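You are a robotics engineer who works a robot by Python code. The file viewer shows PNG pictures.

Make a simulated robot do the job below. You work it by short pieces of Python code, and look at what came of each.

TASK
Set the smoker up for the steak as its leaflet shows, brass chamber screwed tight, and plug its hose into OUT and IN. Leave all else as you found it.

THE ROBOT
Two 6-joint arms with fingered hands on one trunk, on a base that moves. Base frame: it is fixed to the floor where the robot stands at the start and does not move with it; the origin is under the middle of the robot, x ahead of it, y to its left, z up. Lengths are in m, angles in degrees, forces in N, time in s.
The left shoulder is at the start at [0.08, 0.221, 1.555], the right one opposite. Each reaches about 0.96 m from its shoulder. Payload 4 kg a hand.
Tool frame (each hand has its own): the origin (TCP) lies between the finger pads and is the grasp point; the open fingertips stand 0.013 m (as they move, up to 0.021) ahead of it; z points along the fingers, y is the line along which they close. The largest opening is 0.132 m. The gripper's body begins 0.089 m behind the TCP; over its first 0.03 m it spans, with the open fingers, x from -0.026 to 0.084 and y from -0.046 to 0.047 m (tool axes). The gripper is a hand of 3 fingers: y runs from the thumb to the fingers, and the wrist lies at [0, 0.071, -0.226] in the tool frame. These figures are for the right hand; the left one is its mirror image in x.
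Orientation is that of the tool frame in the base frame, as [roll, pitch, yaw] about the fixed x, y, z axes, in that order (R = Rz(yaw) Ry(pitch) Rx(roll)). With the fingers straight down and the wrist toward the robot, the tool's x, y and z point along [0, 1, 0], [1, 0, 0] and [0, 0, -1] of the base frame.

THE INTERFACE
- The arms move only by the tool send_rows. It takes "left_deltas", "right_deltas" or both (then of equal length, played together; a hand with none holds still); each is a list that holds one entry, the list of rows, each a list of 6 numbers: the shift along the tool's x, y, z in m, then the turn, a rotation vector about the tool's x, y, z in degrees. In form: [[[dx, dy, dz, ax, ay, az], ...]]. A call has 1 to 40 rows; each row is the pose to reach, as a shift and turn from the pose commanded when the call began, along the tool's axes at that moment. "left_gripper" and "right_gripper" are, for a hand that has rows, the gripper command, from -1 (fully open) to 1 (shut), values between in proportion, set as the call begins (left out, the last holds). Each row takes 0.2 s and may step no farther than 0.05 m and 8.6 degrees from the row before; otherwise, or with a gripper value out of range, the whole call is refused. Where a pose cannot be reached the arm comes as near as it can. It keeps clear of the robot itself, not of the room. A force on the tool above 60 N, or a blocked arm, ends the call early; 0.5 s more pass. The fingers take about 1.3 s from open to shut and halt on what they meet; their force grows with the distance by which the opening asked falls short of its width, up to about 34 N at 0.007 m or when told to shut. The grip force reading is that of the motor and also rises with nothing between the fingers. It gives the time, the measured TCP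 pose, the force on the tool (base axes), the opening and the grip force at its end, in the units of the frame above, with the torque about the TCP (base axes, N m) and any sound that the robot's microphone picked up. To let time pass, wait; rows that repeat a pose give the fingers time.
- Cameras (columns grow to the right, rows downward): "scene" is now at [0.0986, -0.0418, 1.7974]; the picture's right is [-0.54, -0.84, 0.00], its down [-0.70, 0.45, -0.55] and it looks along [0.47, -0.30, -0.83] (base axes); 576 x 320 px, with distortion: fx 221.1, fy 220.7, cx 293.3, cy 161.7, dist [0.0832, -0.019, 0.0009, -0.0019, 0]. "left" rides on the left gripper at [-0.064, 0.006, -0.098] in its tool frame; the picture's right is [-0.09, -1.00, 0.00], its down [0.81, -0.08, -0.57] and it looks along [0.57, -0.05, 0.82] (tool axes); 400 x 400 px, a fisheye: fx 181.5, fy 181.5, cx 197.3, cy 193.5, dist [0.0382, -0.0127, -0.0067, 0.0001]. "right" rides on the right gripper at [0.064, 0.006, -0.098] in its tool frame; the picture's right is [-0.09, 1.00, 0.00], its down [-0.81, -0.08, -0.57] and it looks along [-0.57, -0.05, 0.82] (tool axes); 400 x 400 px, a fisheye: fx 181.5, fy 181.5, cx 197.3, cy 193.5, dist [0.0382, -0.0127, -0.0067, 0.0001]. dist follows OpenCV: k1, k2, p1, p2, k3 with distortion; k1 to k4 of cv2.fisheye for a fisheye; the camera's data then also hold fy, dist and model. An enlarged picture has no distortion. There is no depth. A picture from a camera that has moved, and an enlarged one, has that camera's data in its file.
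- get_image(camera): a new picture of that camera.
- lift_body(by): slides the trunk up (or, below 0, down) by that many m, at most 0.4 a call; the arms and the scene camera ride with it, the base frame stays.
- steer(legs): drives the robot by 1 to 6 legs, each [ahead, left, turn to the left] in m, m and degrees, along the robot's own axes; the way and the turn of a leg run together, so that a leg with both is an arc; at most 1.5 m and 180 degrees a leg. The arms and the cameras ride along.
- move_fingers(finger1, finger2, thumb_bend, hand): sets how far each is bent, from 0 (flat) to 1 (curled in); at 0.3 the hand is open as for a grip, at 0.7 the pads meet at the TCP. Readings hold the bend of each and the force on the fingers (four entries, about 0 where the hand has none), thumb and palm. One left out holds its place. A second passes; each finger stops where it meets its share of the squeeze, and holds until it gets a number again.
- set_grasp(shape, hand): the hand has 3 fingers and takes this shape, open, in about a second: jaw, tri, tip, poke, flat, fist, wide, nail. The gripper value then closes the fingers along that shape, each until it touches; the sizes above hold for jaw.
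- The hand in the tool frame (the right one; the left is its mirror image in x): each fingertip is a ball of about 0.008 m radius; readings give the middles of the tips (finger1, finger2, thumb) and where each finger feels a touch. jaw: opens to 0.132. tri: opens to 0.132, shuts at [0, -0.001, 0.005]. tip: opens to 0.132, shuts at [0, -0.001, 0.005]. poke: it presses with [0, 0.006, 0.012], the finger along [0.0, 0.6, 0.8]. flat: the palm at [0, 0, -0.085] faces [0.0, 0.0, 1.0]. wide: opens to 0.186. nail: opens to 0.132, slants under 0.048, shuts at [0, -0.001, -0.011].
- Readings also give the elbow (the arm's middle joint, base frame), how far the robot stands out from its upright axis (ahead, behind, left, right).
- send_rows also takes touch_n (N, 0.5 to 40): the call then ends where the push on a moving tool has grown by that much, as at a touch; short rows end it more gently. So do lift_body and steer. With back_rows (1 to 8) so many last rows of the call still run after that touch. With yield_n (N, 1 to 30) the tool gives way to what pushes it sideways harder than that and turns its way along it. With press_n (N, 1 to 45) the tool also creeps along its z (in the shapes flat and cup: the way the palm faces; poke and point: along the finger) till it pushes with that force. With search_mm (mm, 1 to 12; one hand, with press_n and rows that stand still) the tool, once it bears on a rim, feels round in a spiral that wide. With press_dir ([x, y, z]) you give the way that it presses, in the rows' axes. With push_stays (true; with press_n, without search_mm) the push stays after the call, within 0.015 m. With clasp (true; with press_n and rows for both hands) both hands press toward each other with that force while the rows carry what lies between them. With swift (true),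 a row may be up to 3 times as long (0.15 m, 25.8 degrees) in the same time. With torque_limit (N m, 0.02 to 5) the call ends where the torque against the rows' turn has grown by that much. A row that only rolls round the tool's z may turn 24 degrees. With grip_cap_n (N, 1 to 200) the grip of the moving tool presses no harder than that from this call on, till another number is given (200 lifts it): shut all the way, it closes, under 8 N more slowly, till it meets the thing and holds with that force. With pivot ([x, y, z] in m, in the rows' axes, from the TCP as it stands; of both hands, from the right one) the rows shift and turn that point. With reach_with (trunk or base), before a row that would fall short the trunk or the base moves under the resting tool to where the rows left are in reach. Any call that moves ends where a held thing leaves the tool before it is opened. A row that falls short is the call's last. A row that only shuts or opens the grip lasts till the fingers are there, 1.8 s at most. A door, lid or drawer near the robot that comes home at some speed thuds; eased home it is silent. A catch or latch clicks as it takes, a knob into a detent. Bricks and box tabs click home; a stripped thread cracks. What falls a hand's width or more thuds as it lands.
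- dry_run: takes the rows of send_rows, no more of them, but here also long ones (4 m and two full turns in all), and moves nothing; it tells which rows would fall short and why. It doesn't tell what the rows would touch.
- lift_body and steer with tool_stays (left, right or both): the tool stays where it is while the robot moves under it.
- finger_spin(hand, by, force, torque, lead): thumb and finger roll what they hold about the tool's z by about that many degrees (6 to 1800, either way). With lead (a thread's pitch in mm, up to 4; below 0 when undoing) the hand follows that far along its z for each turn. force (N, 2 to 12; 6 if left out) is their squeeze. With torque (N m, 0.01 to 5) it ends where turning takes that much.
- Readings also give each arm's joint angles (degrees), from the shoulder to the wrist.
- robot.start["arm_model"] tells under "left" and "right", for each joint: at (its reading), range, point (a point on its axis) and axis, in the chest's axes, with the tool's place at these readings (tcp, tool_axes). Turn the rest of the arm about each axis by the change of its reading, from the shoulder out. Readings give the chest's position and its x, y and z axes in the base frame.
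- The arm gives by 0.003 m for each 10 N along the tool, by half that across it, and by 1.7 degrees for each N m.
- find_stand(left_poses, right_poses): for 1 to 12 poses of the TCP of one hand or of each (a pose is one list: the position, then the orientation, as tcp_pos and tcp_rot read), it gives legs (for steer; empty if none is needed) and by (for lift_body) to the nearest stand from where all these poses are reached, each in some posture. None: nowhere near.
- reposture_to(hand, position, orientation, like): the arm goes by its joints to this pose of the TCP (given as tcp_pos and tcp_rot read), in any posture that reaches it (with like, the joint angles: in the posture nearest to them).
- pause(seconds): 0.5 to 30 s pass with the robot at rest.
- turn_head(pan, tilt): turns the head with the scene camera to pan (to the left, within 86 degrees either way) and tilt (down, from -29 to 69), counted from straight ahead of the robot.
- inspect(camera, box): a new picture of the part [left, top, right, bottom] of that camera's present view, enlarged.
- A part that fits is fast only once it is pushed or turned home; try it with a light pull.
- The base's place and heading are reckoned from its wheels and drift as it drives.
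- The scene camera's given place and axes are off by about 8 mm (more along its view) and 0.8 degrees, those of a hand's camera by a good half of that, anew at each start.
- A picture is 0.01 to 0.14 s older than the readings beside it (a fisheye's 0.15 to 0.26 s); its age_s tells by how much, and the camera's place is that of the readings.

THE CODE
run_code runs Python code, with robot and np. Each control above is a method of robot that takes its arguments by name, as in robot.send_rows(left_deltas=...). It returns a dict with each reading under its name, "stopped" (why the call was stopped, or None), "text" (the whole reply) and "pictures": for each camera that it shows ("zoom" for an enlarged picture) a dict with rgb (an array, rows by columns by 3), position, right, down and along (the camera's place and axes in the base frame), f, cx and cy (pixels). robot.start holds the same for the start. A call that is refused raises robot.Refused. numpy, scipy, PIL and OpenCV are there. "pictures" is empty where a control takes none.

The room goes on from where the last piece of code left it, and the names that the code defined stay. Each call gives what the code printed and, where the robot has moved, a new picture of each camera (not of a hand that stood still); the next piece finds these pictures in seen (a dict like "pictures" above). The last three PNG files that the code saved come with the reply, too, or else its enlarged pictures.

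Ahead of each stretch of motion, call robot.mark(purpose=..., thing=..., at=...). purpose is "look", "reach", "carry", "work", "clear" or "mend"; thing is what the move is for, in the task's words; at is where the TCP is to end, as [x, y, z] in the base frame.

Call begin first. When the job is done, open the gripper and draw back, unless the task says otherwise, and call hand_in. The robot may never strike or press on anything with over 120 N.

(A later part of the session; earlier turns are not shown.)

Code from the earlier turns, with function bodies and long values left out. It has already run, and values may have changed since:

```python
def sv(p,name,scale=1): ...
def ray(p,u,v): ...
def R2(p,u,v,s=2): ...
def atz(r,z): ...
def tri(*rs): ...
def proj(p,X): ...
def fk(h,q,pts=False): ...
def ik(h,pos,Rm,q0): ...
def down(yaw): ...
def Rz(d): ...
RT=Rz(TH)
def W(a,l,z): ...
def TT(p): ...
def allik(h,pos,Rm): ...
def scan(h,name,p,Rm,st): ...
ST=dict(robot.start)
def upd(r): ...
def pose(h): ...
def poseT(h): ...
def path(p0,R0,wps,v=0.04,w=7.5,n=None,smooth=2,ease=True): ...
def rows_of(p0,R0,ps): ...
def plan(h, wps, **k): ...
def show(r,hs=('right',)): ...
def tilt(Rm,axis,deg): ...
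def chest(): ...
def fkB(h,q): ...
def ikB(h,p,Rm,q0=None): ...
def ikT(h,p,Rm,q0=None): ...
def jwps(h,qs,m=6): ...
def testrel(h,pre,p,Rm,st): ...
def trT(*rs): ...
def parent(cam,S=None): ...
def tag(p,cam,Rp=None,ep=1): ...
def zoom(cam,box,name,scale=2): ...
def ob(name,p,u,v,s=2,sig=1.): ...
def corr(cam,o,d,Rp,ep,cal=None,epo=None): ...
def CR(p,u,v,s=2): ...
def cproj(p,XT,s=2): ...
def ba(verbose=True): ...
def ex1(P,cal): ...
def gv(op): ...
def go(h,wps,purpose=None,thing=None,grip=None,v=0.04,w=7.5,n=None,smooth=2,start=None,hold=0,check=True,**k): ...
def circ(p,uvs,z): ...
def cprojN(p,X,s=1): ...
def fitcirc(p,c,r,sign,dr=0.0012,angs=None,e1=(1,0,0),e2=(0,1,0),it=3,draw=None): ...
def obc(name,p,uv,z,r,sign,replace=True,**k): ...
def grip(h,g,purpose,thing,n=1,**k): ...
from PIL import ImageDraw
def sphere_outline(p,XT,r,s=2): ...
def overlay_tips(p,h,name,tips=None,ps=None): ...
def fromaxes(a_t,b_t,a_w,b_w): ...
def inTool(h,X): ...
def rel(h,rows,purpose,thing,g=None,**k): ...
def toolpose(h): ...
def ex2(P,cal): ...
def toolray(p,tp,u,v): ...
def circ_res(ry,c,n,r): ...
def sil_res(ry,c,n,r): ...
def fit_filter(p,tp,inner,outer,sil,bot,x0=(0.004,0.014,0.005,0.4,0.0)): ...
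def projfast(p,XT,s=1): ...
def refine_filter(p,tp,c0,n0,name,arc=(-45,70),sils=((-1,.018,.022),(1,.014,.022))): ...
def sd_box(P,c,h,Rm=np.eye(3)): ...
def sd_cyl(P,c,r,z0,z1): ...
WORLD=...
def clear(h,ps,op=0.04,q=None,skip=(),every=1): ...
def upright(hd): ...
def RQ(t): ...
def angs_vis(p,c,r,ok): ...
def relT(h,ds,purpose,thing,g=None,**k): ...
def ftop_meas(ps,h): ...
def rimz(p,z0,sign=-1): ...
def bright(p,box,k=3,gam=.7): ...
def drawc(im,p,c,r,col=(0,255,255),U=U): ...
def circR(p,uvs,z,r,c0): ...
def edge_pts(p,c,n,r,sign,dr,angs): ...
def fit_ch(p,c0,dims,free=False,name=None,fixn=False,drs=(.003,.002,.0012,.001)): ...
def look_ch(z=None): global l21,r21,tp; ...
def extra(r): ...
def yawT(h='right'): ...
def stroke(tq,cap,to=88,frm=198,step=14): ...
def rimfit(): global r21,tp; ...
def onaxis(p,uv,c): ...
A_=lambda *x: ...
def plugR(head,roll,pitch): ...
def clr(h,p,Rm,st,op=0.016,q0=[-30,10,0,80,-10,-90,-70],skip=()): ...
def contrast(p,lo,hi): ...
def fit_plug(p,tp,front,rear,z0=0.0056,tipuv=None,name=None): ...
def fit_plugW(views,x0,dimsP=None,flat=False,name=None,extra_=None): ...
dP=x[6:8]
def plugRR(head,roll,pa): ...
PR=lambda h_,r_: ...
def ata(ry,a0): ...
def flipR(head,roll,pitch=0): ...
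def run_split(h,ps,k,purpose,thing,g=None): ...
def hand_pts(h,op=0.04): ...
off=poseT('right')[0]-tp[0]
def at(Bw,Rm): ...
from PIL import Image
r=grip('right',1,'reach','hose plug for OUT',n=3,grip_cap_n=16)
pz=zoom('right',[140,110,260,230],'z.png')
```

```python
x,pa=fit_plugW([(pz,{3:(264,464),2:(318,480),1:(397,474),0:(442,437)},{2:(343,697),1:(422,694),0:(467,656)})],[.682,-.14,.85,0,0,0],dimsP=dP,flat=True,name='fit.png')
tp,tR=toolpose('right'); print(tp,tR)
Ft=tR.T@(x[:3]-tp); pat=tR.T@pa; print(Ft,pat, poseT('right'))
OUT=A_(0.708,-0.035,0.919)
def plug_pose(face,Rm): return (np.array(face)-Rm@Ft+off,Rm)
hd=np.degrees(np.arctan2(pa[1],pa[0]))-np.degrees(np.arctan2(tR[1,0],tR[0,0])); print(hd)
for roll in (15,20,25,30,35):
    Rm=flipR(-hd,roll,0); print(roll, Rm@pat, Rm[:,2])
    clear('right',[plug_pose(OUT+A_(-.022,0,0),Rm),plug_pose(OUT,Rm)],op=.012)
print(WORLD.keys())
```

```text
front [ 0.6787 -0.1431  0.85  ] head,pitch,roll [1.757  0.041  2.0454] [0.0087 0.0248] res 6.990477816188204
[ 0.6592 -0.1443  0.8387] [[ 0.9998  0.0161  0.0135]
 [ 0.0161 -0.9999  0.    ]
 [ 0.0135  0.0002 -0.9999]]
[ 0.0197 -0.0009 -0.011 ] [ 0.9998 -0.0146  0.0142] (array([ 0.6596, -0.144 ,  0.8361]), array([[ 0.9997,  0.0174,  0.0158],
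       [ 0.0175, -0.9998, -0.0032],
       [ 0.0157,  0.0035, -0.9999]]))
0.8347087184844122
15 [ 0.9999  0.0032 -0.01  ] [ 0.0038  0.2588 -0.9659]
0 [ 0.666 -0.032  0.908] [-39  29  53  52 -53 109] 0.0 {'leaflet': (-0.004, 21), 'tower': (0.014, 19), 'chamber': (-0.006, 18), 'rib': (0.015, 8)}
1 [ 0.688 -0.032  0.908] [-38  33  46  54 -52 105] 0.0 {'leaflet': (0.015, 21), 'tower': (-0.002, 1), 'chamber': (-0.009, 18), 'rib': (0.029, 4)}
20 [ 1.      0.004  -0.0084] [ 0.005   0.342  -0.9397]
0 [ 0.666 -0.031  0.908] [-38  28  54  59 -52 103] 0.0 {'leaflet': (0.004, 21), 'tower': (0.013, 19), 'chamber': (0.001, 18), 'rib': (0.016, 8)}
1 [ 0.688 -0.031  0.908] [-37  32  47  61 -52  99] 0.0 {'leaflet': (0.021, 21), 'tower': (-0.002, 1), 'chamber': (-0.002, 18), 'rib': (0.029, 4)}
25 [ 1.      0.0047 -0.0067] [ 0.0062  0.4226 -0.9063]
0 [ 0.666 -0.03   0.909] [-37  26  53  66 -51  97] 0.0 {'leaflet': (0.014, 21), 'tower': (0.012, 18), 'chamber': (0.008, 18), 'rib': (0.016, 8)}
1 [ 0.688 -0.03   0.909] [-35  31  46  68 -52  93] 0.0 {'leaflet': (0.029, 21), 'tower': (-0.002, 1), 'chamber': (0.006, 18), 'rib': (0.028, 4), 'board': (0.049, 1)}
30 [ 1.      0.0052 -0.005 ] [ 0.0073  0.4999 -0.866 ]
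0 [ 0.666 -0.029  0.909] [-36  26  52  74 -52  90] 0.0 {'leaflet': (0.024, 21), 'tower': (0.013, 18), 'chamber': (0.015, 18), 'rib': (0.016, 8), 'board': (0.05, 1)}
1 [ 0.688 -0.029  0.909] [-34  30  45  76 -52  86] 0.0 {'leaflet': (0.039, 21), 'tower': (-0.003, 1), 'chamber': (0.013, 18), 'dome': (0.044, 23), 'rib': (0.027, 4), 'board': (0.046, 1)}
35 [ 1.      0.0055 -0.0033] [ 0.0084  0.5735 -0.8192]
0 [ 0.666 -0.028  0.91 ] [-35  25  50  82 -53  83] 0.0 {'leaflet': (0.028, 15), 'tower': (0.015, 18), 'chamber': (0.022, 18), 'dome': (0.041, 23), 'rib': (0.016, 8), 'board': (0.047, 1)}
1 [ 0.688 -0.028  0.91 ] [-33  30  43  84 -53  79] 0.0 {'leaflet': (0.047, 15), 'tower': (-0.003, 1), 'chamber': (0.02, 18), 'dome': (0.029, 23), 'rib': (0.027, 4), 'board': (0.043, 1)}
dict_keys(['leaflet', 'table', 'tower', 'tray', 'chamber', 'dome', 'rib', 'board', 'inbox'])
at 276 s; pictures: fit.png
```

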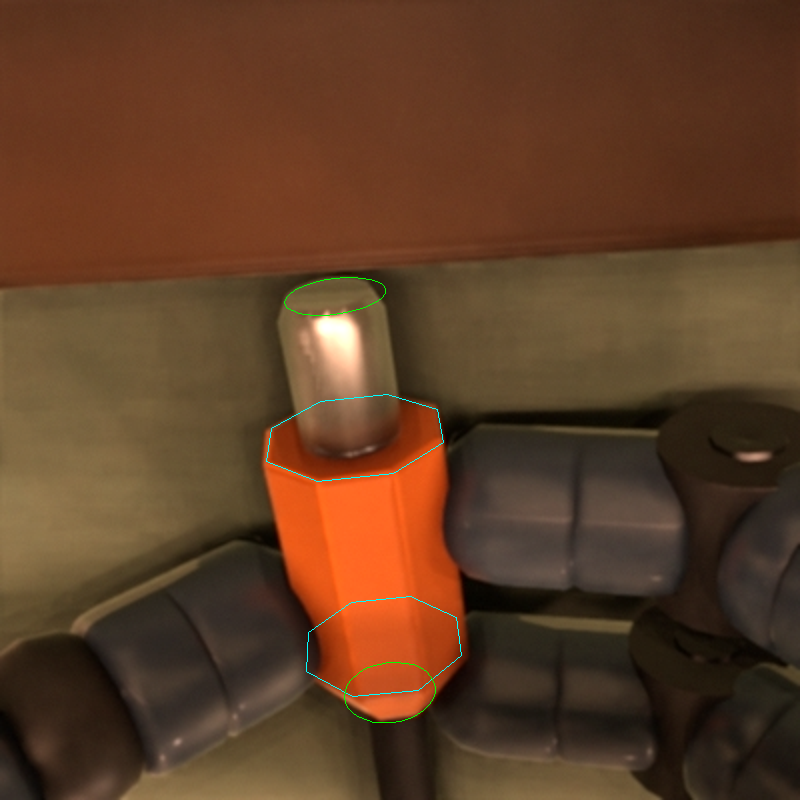

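```python
x2,pa2=fit_plugW([(pz,{3:(264,464),2:(318,480),1:(397,474),0:(442,437)},{2:(343,697),1:(422,694),0:(467,656)})],[.682,-.14,.85,0,0,0],dimsP=dP,flat=False,name='fit.png')
print(tR.T@(x2[:3]-tp),tR.T@pa2)
Ft=A_(0.0200,-0.0005,-0.0125)
p0,R0=poseT('right')
Rf=flipR(-1.5,30,0)
wps=[(p0+A_(-.001,0,.024),R0),(A_(.660,-.118,.895),flipR(-1,14,0)),(A_(.663,-.065,.909),flipR(-1.5,28,0)),plug_pose(OUT+A_(-.023,0,0),Rf)]
ps=path(p0,R0,wps,v=.014,w=3.5,smooth=2)
print(len(ps)); _=clear('right',ps,op=.012)
```

```text
front [ 0.681  -0.1433  0.8536] head,pitch,roll [ 1.3338 -1.9547  2.7334] [0.0087 0.0248] res 5.4849454946808045
[ 0.022  -0.0007 -0.0146] [ 0.9998 -0.0072 -0.0206]
15
0 [ 0.659 -0.144  0.843] [-35  23  56  37 -59 110] 0.0 {'table': (0.005, 4), 'tower': (0.044, 10), 'tray': (0.021, 19), 'dome': (0.015, 19), 'board': (0.019, 1), 'inbox': (0.013, 2)}
1 [ 0.659 -0.143  0.855] [-35  22  59  37 -61 111] 0.0 {'leaflet': (0.049, 15), 'table': (0.017, 4), 'tower': (0.044, 10), 'tray': (0.031, 19), 'dome': (0.015, 19), 'board': (0.024, 0), 'inbox': (0.014, 2)}
2 [ 0.659 -0.14   0.865] [-35  21  62  38 -62 112] 0.0 {'leaflet': (0.044, 15), 'table': (0.026, 4), 'tower': (0.043, 10), 'tray': (0.038, 2), 'dome': (0.014, 19), 'board': (0.029, 0), 'inbox': (0.016, 2)}
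3 [ 0.659 -0.135  0.872] [-34  21  64  41 -62 111] 0.0 {'leaflet': (0.042, 15), 'table': (0.033, 4), 'tower': (0.041, 10), 'tray': (0.039, 2), 'dome': (0.014, 19), 'board': (0.034, 0), 'inbox': (0.019, 2)}
4 [ 0.659 -0.129  0.88 ] [-34  20  65  44 -62 110] 0.0 {'leaflet': (0.039, 15), 'table': (0.04, 4), 'tower': (0.039, 10), 'tray': (0.04, 2), 'dome': (0.013, 19), 'board': (0.039, 0), 'inbox': (0.022, 2)}
5 [ 0.66  -0.124  0.887] [-33  19  66  47 -61 109] 0.0 {'leaflet': (0.037, 15), 'table': (0.047, 4), 'tower': (0.037, 10), 'tray': (0.041, 2), 'dome': (0.013, 19), 'board': (0.044, 0), 'inbox': (0.026, 2)}
6 [ 0.66  -0.116  0.894] [-33  19  67  51 -60 107] 0.0 {'leaflet': (0.035, 15), 'tower': (0.036, 10), 'tray': (0.043, 2), 'dome': (0.015, 19), 'rib': (0.05, 10), 'board': (0.048, 1), 'inbox': (0.031, 2)}
7 [ 0.661 -0.106  0.898] [-33  19  66  54 -59 105] 0.0 {'leaflet': (0.032, 15), 'tower': (0.035, 10), 'tray': (0.046, 2), 'dome': (0.018, 19), 'rib': (0.043, 10), 'inbox': (0.036, 2)}
8 [ 0.661 -0.095  0.901] [-33  19  65  58 -58 103] 0.0 {'leaflet': (0.03, 15), 'tower': (0.034, 10), 'dome': (0.023, 19), 'rib': (0.034, 10), 'inbox': (0.043, 2)}
9 [ 0.662 -0.083  0.904] [-33  20  63  62 -56 100] 0.0 {'leaflet': (0.027, 15), 'tower': (0.033, 10), 'dome': (0.027, 19), 'rib': (0.025, 10)}
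10 [ 0.663 -0.071  0.907] [-33  20  62  66 -55  97] 0.0 {'leaflet': (0.025, 15), 'tower': (0.033, 10), 'dome': (0.033, 19), 'rib': (0.021, 10)}
11 [ 0.663 -0.059  0.908] [-34  21  59  69 -54  95] 0.0 {'leaflet': (0.023, 15), 'tower': (0.027, 0), 'chamber': (0.043, 18), 'dome': (0.039, 19), 'rib': (0.016, 9)}
12 [ 0.664 -0.047  0.909] [-35  23  57  71 -53  93] 0.0 {'leaflet': (0.023, 15), 'tower': (0.024, 0), 'chamber': (0.032, 18), 'dome': (0.048, 19), 'rib': (0.016, 9)}
13 [ 0.665 -0.035  0.908] [-35  24  54  73 -51  91] 0.0 {'leaflet': (0.024, 15), 'tower': (0.017, 18), 'chamber': (0.021, 18), 'rib': (0.014, 8), 'board': (0.05, 1)}
14 [ 0.665 -0.028  0.908] [-36  25  52  74 -51  90] 0.0 {'leaflet': (0.022, 21), 'tower': (0.012, 18), 'chamber': (0.015, 18), 'rib': (0.015, 8), 'board': (0.049, 1)}
at 276 s; pictures: fit.png
```

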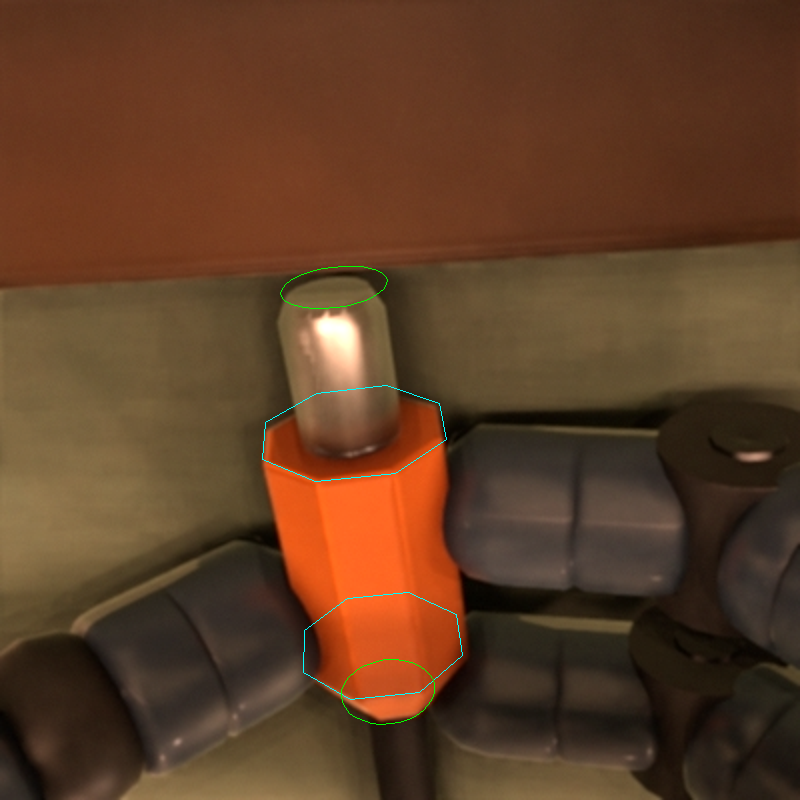

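```python
wps[-1]=plug_pose(OUT+A_(-.025,-0.002,0),Rf)
r=go('right',wps,'carry','hose plug for OUT',v=.014,w=3.5,smooth=2)
print(ST['right_fingertips'],ST['right_finger forces'],r.get('right_touch'))
pz=zoom('right',[140,110,260,230],'z.png')
pl=zoom('left',[78,130,150,202],'zl.png')
```

```text
stopped: None t 279.5 []
right T [ 0.6624 -0.0288  0.9082] y [-0.0242 -0.8648 -0.5015] z [ 0.014   0.5013 -0.8652] F [ 0.1694  0.146  -0.3   ] M [-0.0218  0.0048 -0.01  ] open 0.0118 grip 11.2 q [-36.1, 24.0, 0.0, 54.6, 73.8, -50.7, 91.1]
[[0.0126, 0.0139, -0.0107], [-0.0123, 0.0125, -0.0115], [0.0003, -0.0145, -0.013]] [5.1, 4.2, 0.0, 0.0, 9.6, 0.0] [[0.0112, 0.0081, -0.0109], [-0.0084, 0.0071, -0.0107], [0.0001, -0.0084, -0.0127]]
at 280 s; pictures: scene, right, z.png, zl.png
```

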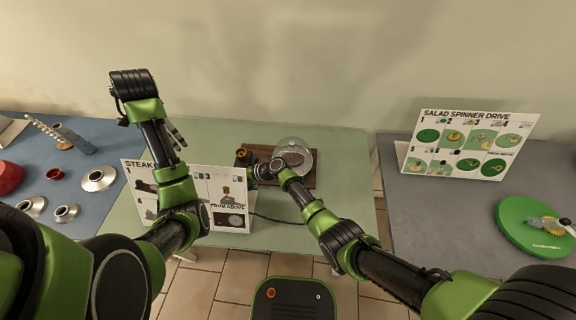

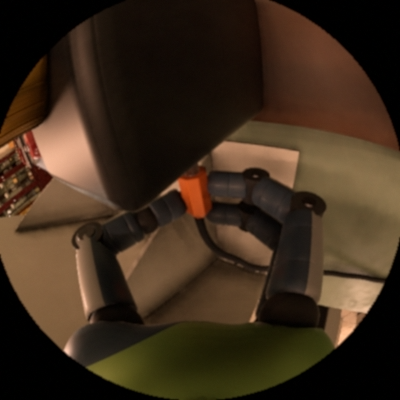

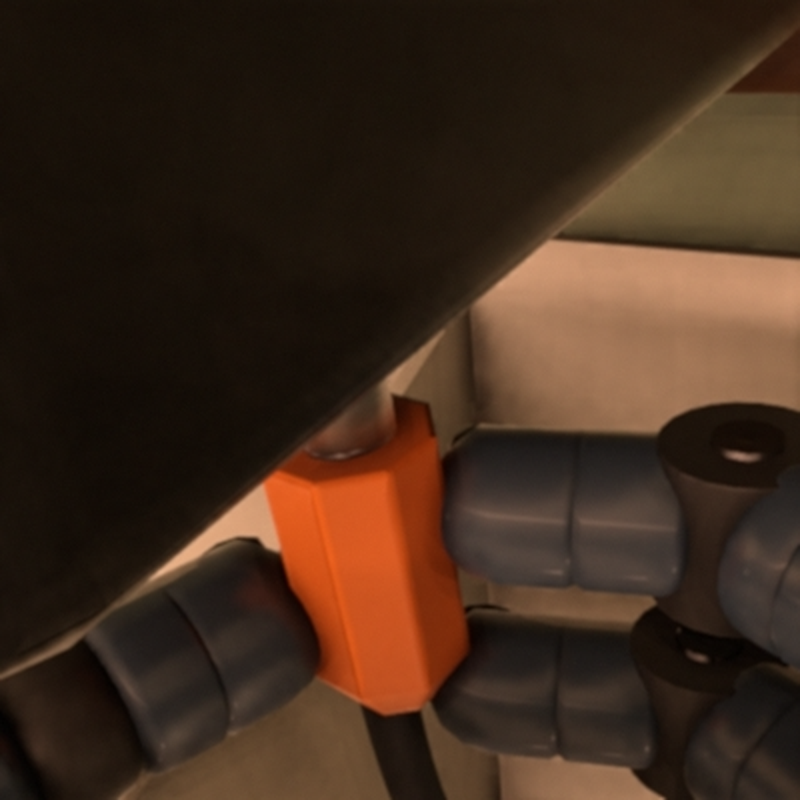

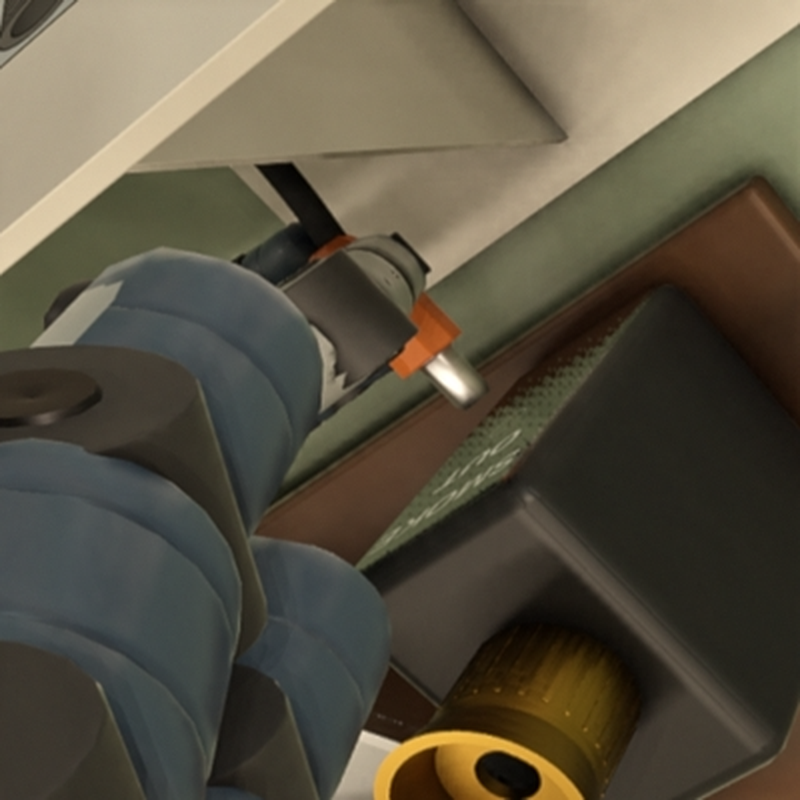

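```python
pl=zoom('left',[106,155,138,187],'zl.png')
im=bright(pl,None,1.3,.8); dr=ImageDraw.Draw(im)
P=lambda L:[tuple(q) for q in projfast(pl,np.array(L),2)]
circ=lambda c,r:[c+A_(0,r*np.cos(t),r*np.sin(t)) for t in np.linspace(0,2*np.pi,33)]
dr.line(P(circ(OUT,.0065)),fill=(255,0,0))
tp,tR=toolpose('right'); print(tp,tR,poseT('right')[0])
F=tp+tR@Ft; ax=tR@A_(1,-.02,0); print(F,ax)
dr.line(P(circ(F,.0085)),fill=(0,255,255)); dr.line(P(circ(F+ax*.0135,.0044)),fill=(0,255,0))
dr.line(P([A_(.708,-.066,.852),A_(.708,-.066,.977),A_(.708,-.004,.977),A_(.708,-.004,.852),A_(.708,-.066,.852)]),fill=(255,255,0))
im.save('zl2.png')
print(CR(pl,400,400))
pr=zoom('right',[20,20,300,300],'zr.png'); bright(pr,'zr.png',1.6,.6)
```

```text
[ 0.6628 -0.0295  0.9092] [[ 0.9996 -0.0245  0.0106]
 [-0.0265 -0.8643  0.5023]
 [-0.0031 -0.5024 -0.8646]] [ 0.6624 -0.0288  0.9082]
[ 0.6827 -0.0359  0.9202] [ 1.0001 -0.0092  0.0069]
(array([0.6583, 0.2064, 1.2671]), array([ 0.1452, -0.5678, -0.8103]))
at 280 s; pictures: zl.png, zl2.png, zr.png
```

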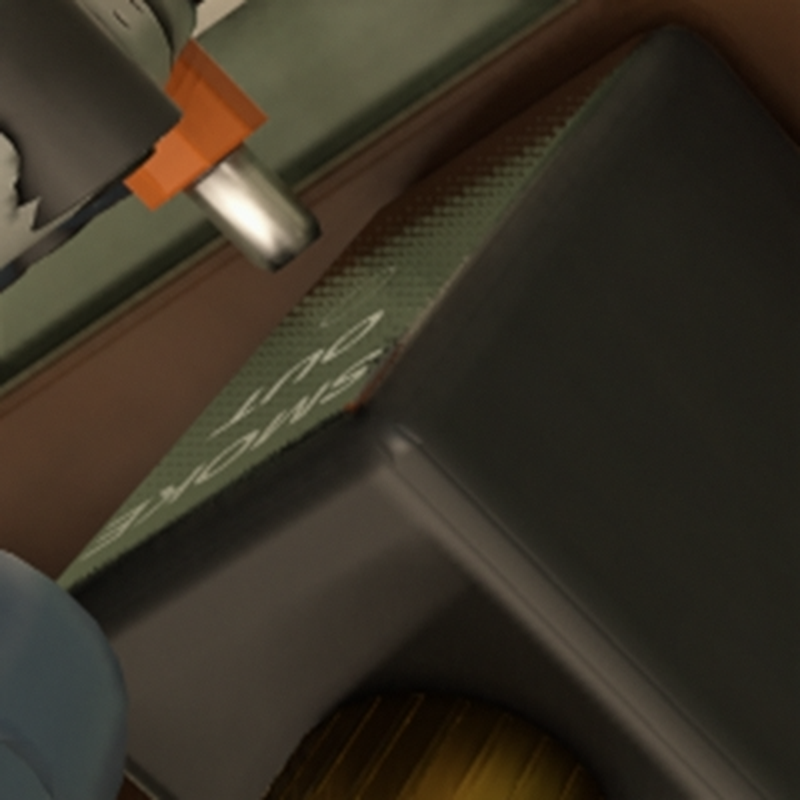

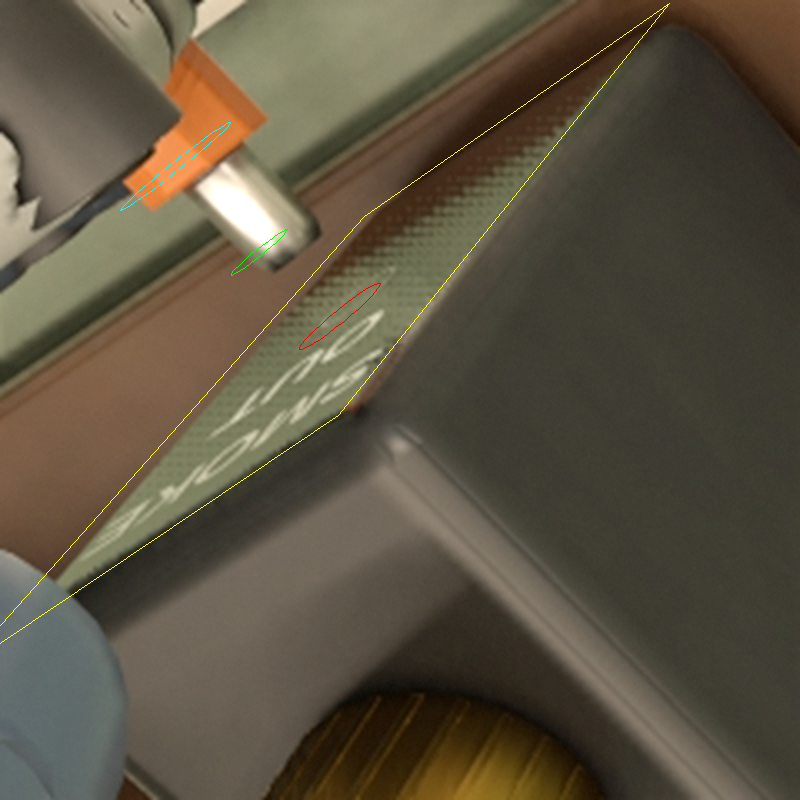

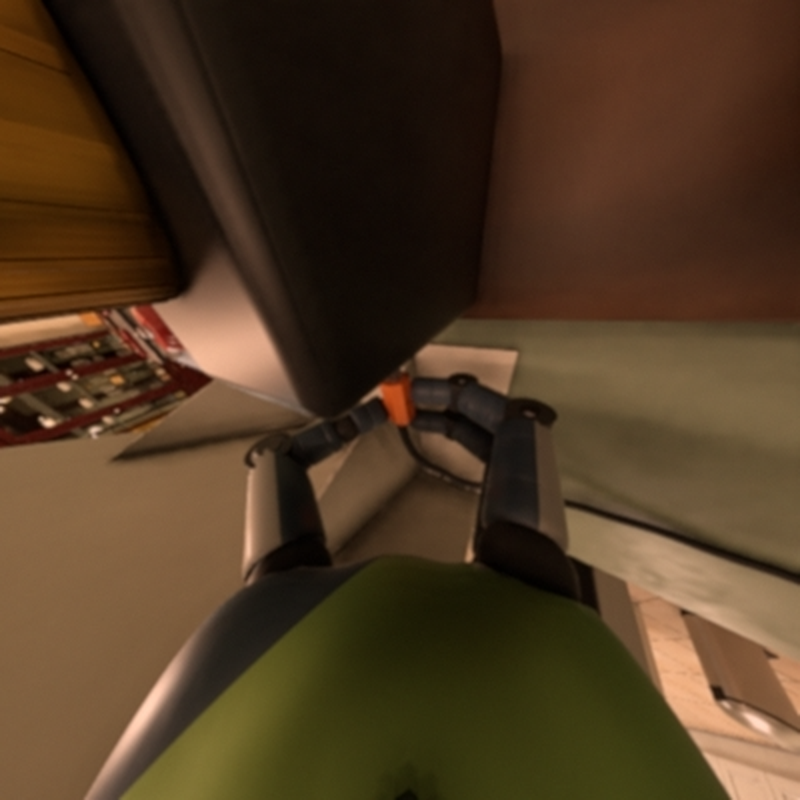

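```python
im=bright(pr,None,1.8,.55); dr=ImageDraw.Draw(im)
def seg(p,a,b,col,n=30):
    L=np.linspace(a,b,n); o,d=CR(p,400,400); L=L[(L-o)@d>0.012]
    if len(L)>1: dr.line([tuple(q) for q in projfast(p,L,2)],fill=col)
a0,a1,l0,l1,z0,z1=.708,.794,-.066,-.004,.852,.977
for A,B in [((a0,l0,z0),(a0,l0,z1)),((a0,l0,z1),(a0,l1,z1)),((a0,l0,z1),(a1,l0,z1)),((a0,l0,z0),(a1,l0,z0))]: seg(pr,A_(*A),A_(*B),(255,255,0))
seg(pr,A_(.698,0,.852),A_(.698,-.3,.852),(0,255,0))
dr.line([tuple(q) for q in projfast(pr,np.array(circ(OUT,.0065)),2)],fill=(255,0,0))
dr.line([tuple(q) for q in projfast(pr,np.array(circ(F,.0085)),2)],fill=(0,255,255))
im.save('zr2.png')
print(CR(pr,400,400))
```

```text
(array([ 0.7289, -0.0881,  0.9932]), array([-0.5575,  0.4803, -0.6771]))
at 280 s; pictures: zr2.png
```

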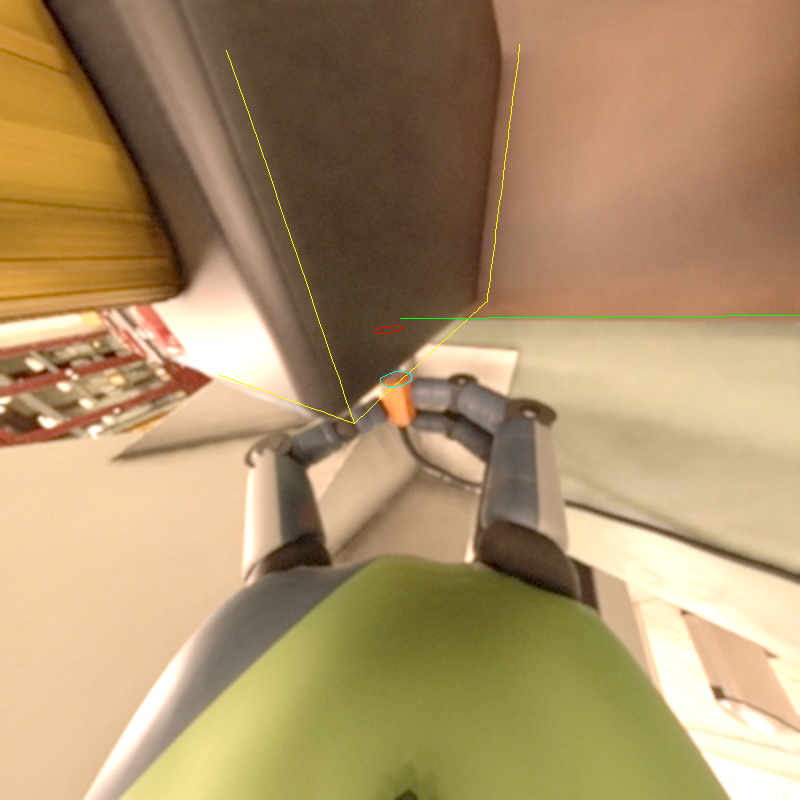

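```python
r=relT('right',[(0.003,0.0015,-0.0008)]+[(0.003+0.002*i,0.0015,-0.0008) for i in range(1,9)],'carry','hose plug for OUT',touch_n=3)
pl=zoom('left',[106,155,138,187],'zl.png')
pz=zoom('right',[140,110,260,230],'z.png')
```

```text
stopped: stopped in row 9 (right hand): the force on the tool changed by as much as was asked; the commanded pose now lies on the row's line, as far along as the tool got t 281.8 []
right T [ 0.6758 -0.0289  0.9078] y [-0.0233 -0.864  -0.503 ] z [ 0.0156  0.5028 -0.8643] F [-0.2184  0.0479  0.5   ] M [-0.0023 -0.0315 -0.02  ] open 0.0119 grip 15.7 q [-35.4, 26.6, 0.0, 50.3, 75.2, -50.8, 88.7]
[[0.0126, 0.0139, -0.0107], [-0.0123, 0.0125, -0.0115], [-0.0001, -0.0138, -0.0146]] [7.2, 5.2, 0.0, 0.1, 13.0, 0.1] [[0.0105, 0.0077, -0.0116], [-0.0087, 0.0067, -0.011], [0.0002, -0.0084, -0.0134]]
at 282 s; pictures: scene, right, zl.png, z.png
```

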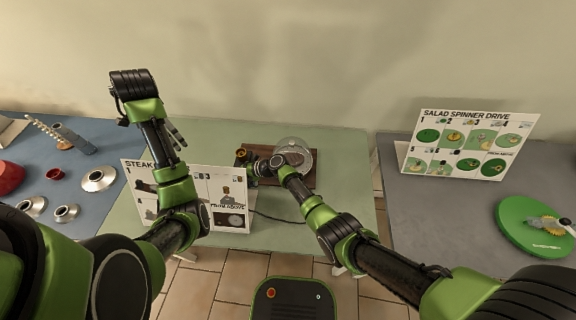

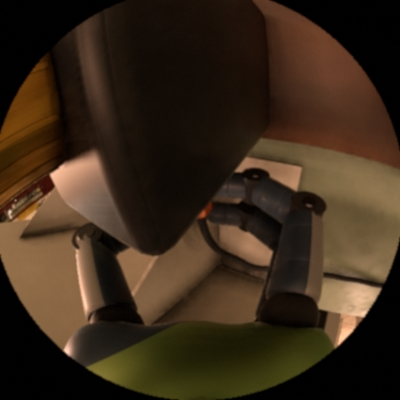

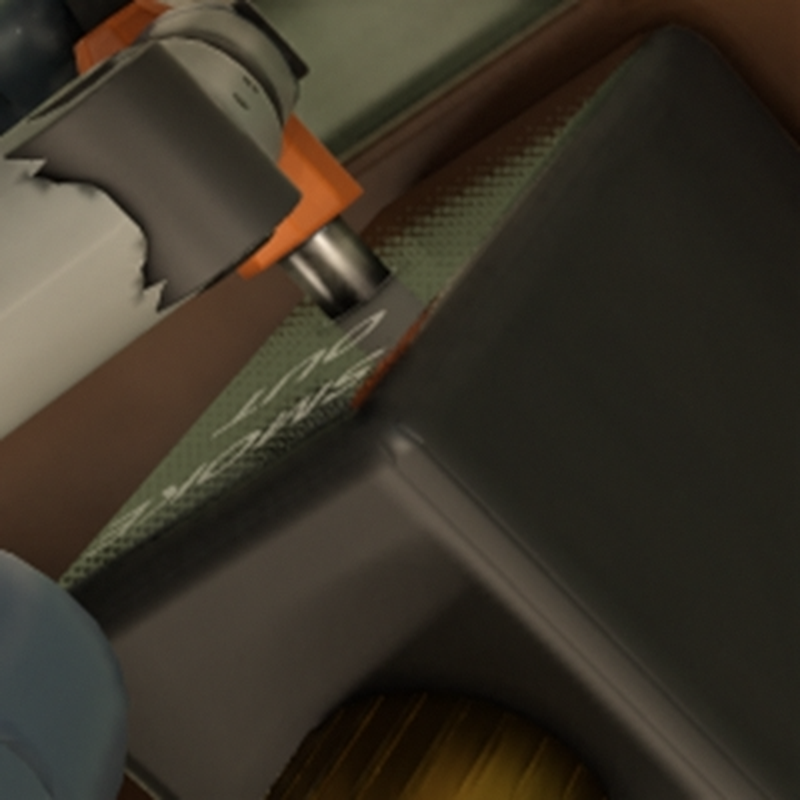

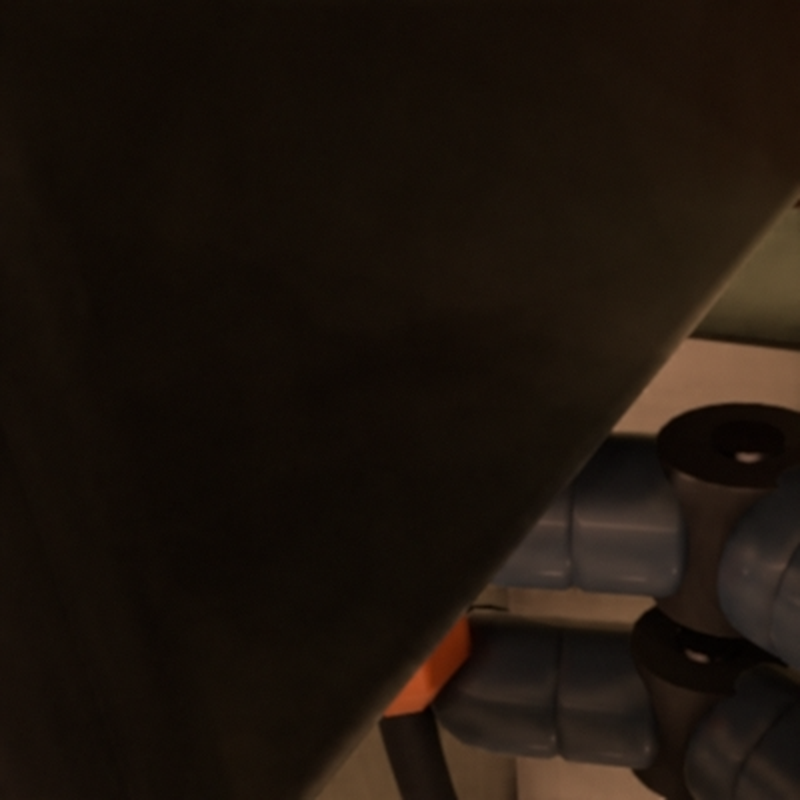

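```python
r=relT('right',[(0.0015*i,0,0) for i in range(1,9)],'work','hose plug into OUT',touch_n=12)
extra(r)
pl=zoom('left',[106,155,138,187],'zl.png')
```

```text
stopped: stopped in row 8 (right hand): the force on the tool changed by as much as was asked; the commanded pose now lies on the row's line, as far along as the tool got t 284.0 []
right T [ 0.679  -0.0272  0.9077] y [-0.0241 -0.8639 -0.503 ] z [ 0.014   0.5028 -0.8643] F [-5.5539 -0.0644  1.7   ] M [-0.0313 -0.0801 -0.05  ] open 0.0118 grip 15.8 q [-35.2, 27.4, 0.0, 49.0, 75.5, -51.0, 88.1]
[[0.0127, 0.0129, -0.0109], [-0.0123, 0.0125, -0.0115], [-0.0001, -0.0138, -0.0146]] [7.7, 6.5, 0.1, 0.0, 15.4, 0.0] [[0.0108, 0.0076, -0.0122], [-0.0088, 0.0069, -0.0123], [-0.0002, -0.0076, -0.0129]]
['t: 284.0', "right joints allow a turn about the tool's z of: [40.0, -40.0]", "stopped in row 8 (right hand): the force on the tool changed by as much as was asked; the commanded pose now lies on the row's line, as far along as the tool got"]
at 284 s; pictures: scene, right, zl.png
```

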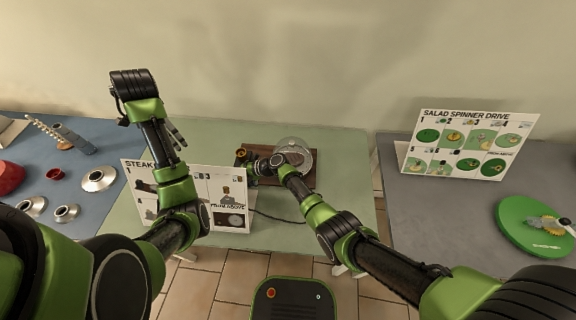

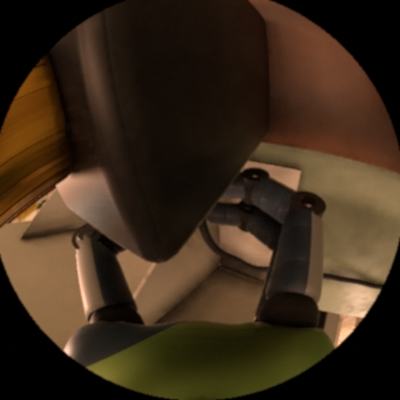

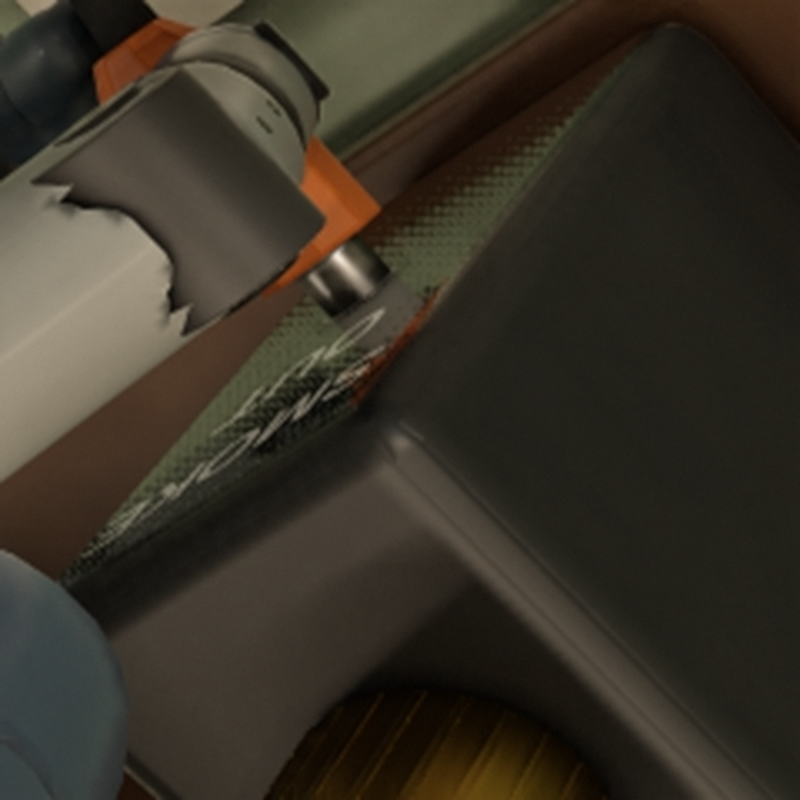

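```python
r=relT('right',[(0.0015*i,0,0) for i in range(1,10)],'work','hose plug into OUT',touch_n=16,grip_cap_n=24)
extra(r)
pl=zoom('left',[106,155,138,187],'zl.png')
```

```text
stopped: stopped in row 9 (right hand): the force on the tool changed by as much as was asked; the commanded pose now lies on the row's line, as far along as the tool got t 286.4 []
right T [ 0.6837 -0.0262  0.9078] y [-0.022  -0.8649 -0.5015] z [ 0.0107  0.5014 -0.8652] F [-4.2773  3.0437  1.6   ] M [-0.0193 -0.0461 -0.02  ] open 0.0116 grip 24.2 q [-35.0, 28.5, 0.0, 47.2, 75.9, -51.2, 87.3]
[[0.0127, 0.0129, -0.0109], [-0.0123, 0.0125, -0.0115], [-0.0001, -0.0138, -0.0146]] [10.8, 9.0, 0.1, 0.0, 22.9, 0.0] [[0.011, 0.0084, -0.0128], [-0.0092, 0.0069, -0.0122], [0.0003, -0.0084, -0.0127]]
['t: 286.4', "right joints allow a turn about the tool's z of: [40.0, -40.0]", "stopped in row 9 (right hand): the force on the tool changed by as much as was asked; the commanded pose now lies on the row's line, as far along as the tool got"]
at 286 s; pictures: scene, right, zl.png
```

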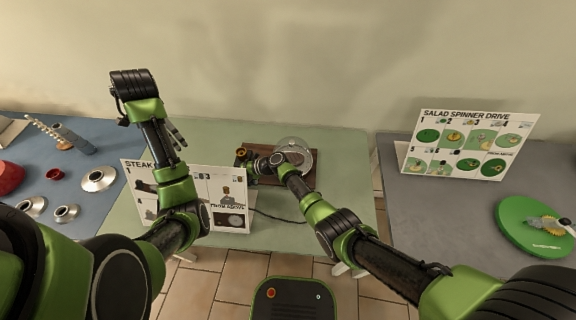

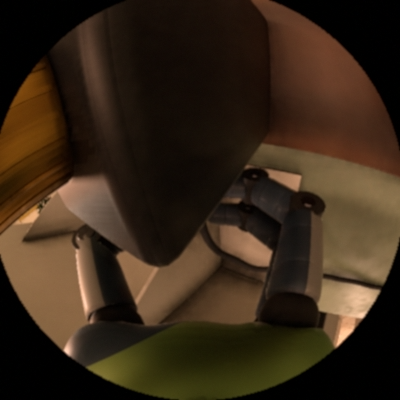

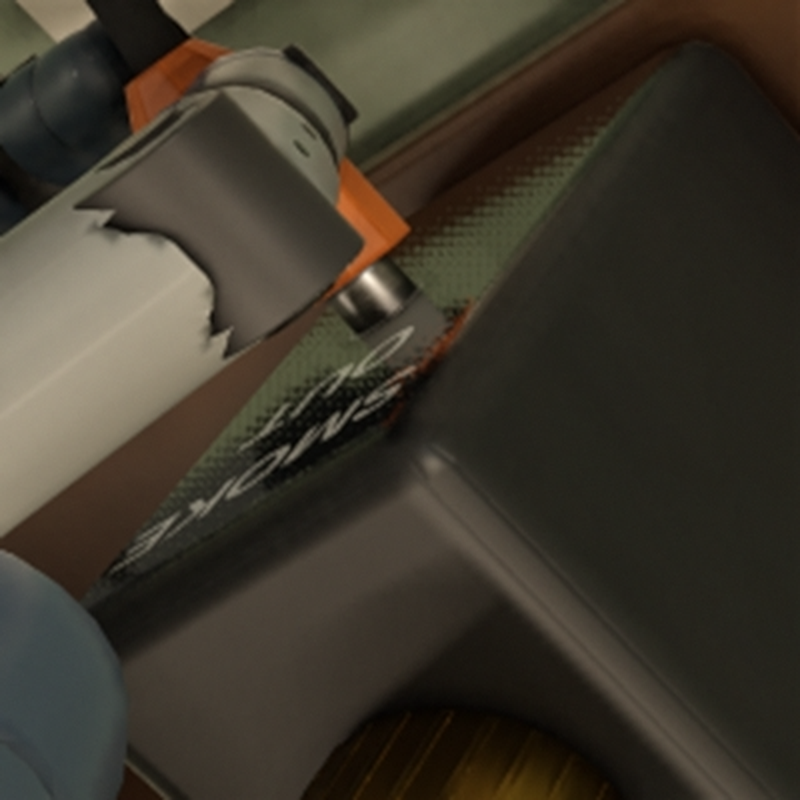

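```python
pl_before=pl
r=relT('right',[(-0.001*i,0,0) for i in range(1,7)]+[(-0.006,0,0)]*3,'work','hose plug in OUT, light pull')
extra(r); print(r.get('right_mean force'))
pl=zoom('left',[106,155,138,187],'zl.png')
```

```text
stopped: None t 288.3 []
right T [ 0.6801 -0.0281  0.9073] y [-0.0223 -0.8649 -0.5015] z [ 0.0068  0.5015 -0.8651] F [ 5.3074  1.4461 -0.1   ] M [-0.0317  0.0436  0.03  ] open 0.0111 grip 23.8 q [-35.1, 27.5, 0.0, 49.0, 75.2, -51.3, 88.4]
[[0.0127, 0.0129, -0.0109], [-0.0123, 0.0125, -0.0115], [-0.0002, -0.0133, -0.0145]] [10.2, 8.5, 0.1, 0.1, 20.7, 0.1] [[0.0113, 0.0082, -0.0106], [-0.0086, 0.0068, -0.0119], [0.0001, -0.0079, -0.0135]]
['t: 288.3', "right joints allow a turn about the tool's z of: [40.0, -50.0]"]
[6.81, -0.03, -0.57]
at 288 s; pictures: scene, right, zl.png
```

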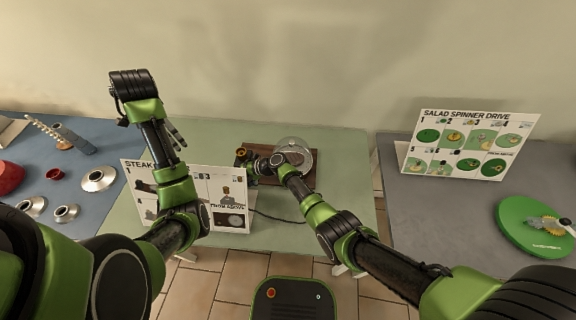

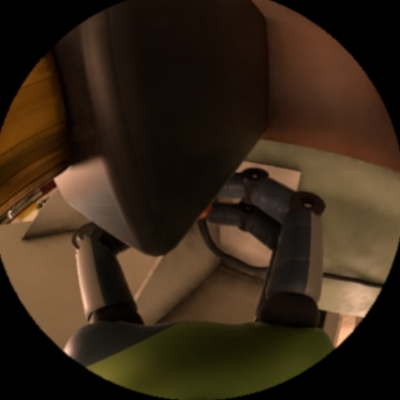

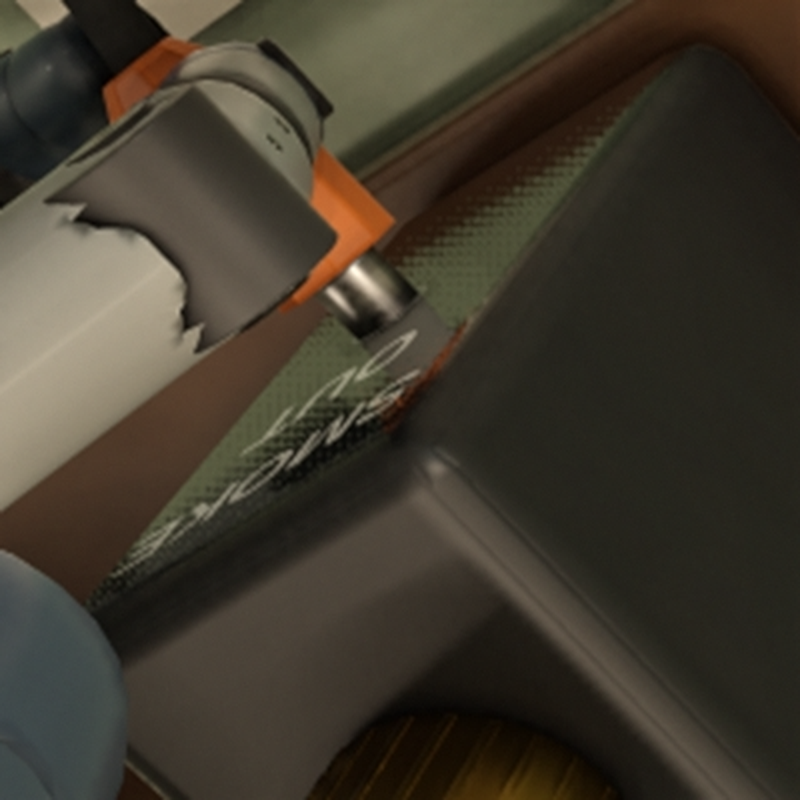

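```python
pl_pull=pl
r=relT('right',[(0.0015*i,0.0001*i,0) for i in range(1,7)]+[(0.009,0.0006,0)]*4,'work','hose plug into OUT')
extra(r); print(RT.T@np.array(r.get('right_mean force')))
pl=zoom('left',[106,155,138,187],'zl.png')
pr=zoom('right',[150,140,300,290],'zr.png'); bright(pr,'zr.png',1.8,.6)
```

```text
stopped: None t 290.3 []
right T [ 0.6832 -0.0268  0.9075] y [-0.0216 -0.864  -0.503 ] z [ 0.0045  0.503  -0.8643] F [-9.3126 -0.2934  0.5   ] M [-0.0287 -0.1311 -0.12  ] open 0.0116 grip 24.6 q [-34.9, 28.9, 0.0, 46.3, 76.2, -51.3, 87.0]
[[0.0127, 0.0129, -0.0109], [-0.0123, 0.0125, -0.0115], [-0.0002, -0.0133, -0.0145]] [11.7, 10.7, 0.0, 0.0, 22.0, 0.1] [[0.0111, 0.0079, -0.0121], [-0.0088, 0.0074, -0.0124], [0.0002, -0.0082, -0.0137]]
['t: 290.3', "right joints allow a turn about the tool's z of: [40.0, -40.0]"]
[-9.3997 -0.3567  0.72  ]
at 290 s; pictures: scene, zl.png, zr.png
```

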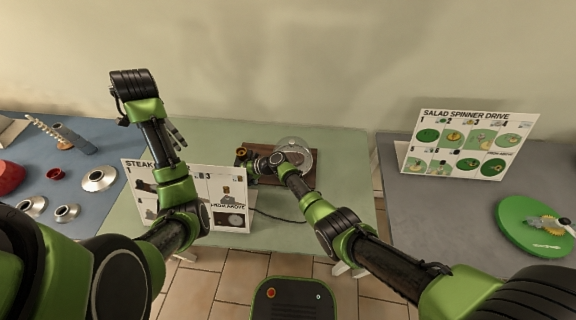

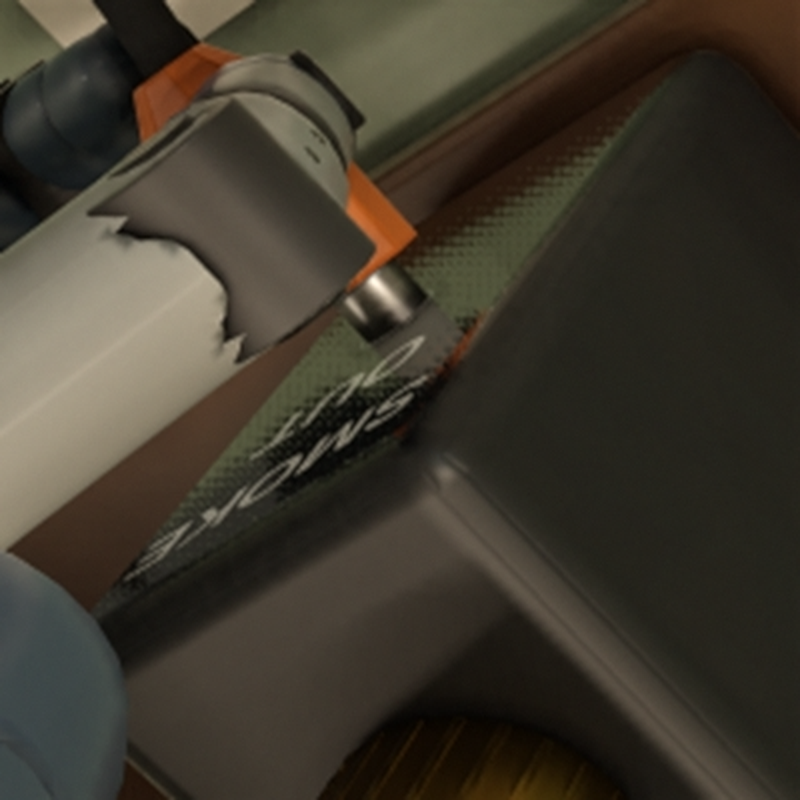

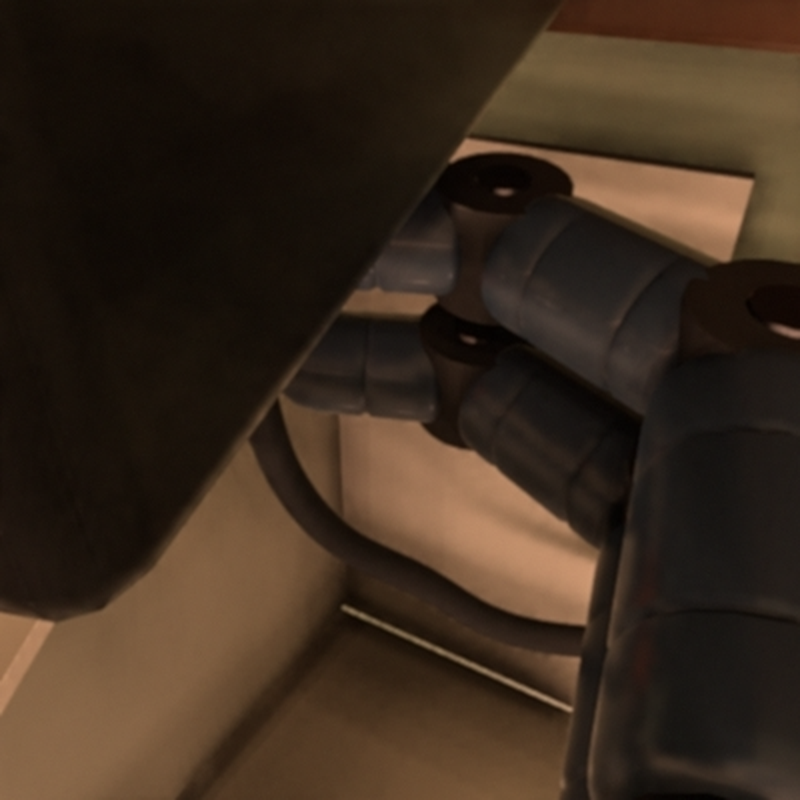

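```python
print(poseT('left'),ST['left_joint angles'])
c,Ac=chest(); 
for h in('left','right'): print(h,np.array([TT(c+Ac@x) for x in fk(h,np.array(ST[h+'_joint angles']),1)[2]]).round(3))
def braceR(lean,pitch=0,yaw=0): return Rz(yaw)@tilt(tilt(down(0),(0,1,0),-pitch),(1,0,0),-lean)
print(braceR(30))
for lean in(15,25,35,45):
  for z in (.925,.945):
    print(lean,z,end=' '); clear('left',[(A_(.821,-.028,z),braceR(lean))],op=.0)
pf=robot.get_image(camera='left')['pictures']['left']
Image.fromarray(pf['rgb']).resize((1000,1000),Image.LANCZOS).save('l.png')
ps_=zoom('scene',[225,125,325,205],'s.png')
```

```text
(array([0.7091, 0.1692, 1.1696]), array([[ 0.788 , -0.6157,  0.0028],
       [-0.6157, -0.788 , -0.0021],
       [ 0.0035,  0.    , -1.    ]])) [22.9, 25.4, 0.0, 110.3, -18.3, -98.8, -159.7]
left [[ 0.237 -0.066  1.604]
 [ 0.237 -0.066  1.501]
 [ 0.282 -0.047  1.399]
 [ 0.417  0.01   1.178]
 [ 0.513  0.051  1.23 ]
 [ 0.662  0.115  1.397]
 [ 0.69   0.15   1.343]]
right [[ 0.238 -0.507  1.605]
 [ 0.239 -0.507  1.502]
 [ 0.283 -0.476  1.403]
 [ 0.414 -0.385  1.192]
 [ 0.493 -0.33   1.127]
 [ 0.677 -0.201  1.067]
 [ 0.679 -0.135  1.044]]
[[ 0.     1.     0.   ]
 [ 0.866  0.    -0.5  ]
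 [-0.5    0.    -0.866]]
15 0.925 0 [ 0.821 -0.028  0.925] [   8   55   12    6 -105  -14] 0.101 {'tower': (-0.023, 10), 'chamber': (0.004, 10)}
15 0.945 0 [ 0.821 -0.028  0.945] [   8   57   12    6 -108  -14] 0.071 {'tower': (-0.008, 9), 'chamber': (0.002, 10)}
25 0.925 0 [ 0.821 -0.028  0.925] [  11   55   12   12 -106  -20] 0.14 {'tower': (-0.019, 10), 'chamber': (0.008, 10)}
25 0.945 0 [ 0.821 -0.028  0.945] [  11   56   12   12 -108  -20] 0.109 {'tower': (-0.008, 9), 'chamber': (0.006, 10)}
35 0.925 0 [ 0.821 -0.028  0.925] [  14   54   12   17 -106  -26] 0.193 {'tower': (-0.013, 10), 'chamber': (0.013, 10)}
35 0.945 0 [ 0.821 -0.028  0.945] [  14   55   12   17 -109  -26] 0.16 {'tower': (-0.011, 10), 'chamber': (0.01, 10)}
45 0.925 0 [ 0.821 -0.028  0.925] [  17   53   12   22 -107  -31] 0.256 {'tower': (-0.008, 9), 'chamber': (0.019, 10)}
45 0.945 0 [ 0.821 -0.028  0.945] [  17   54   12   23 -110  -31] 0.223 {'tower': (-0.008, 9), 'chamber': (0.014, 10)}
at 290 s; pictures: l.png, s.png
```

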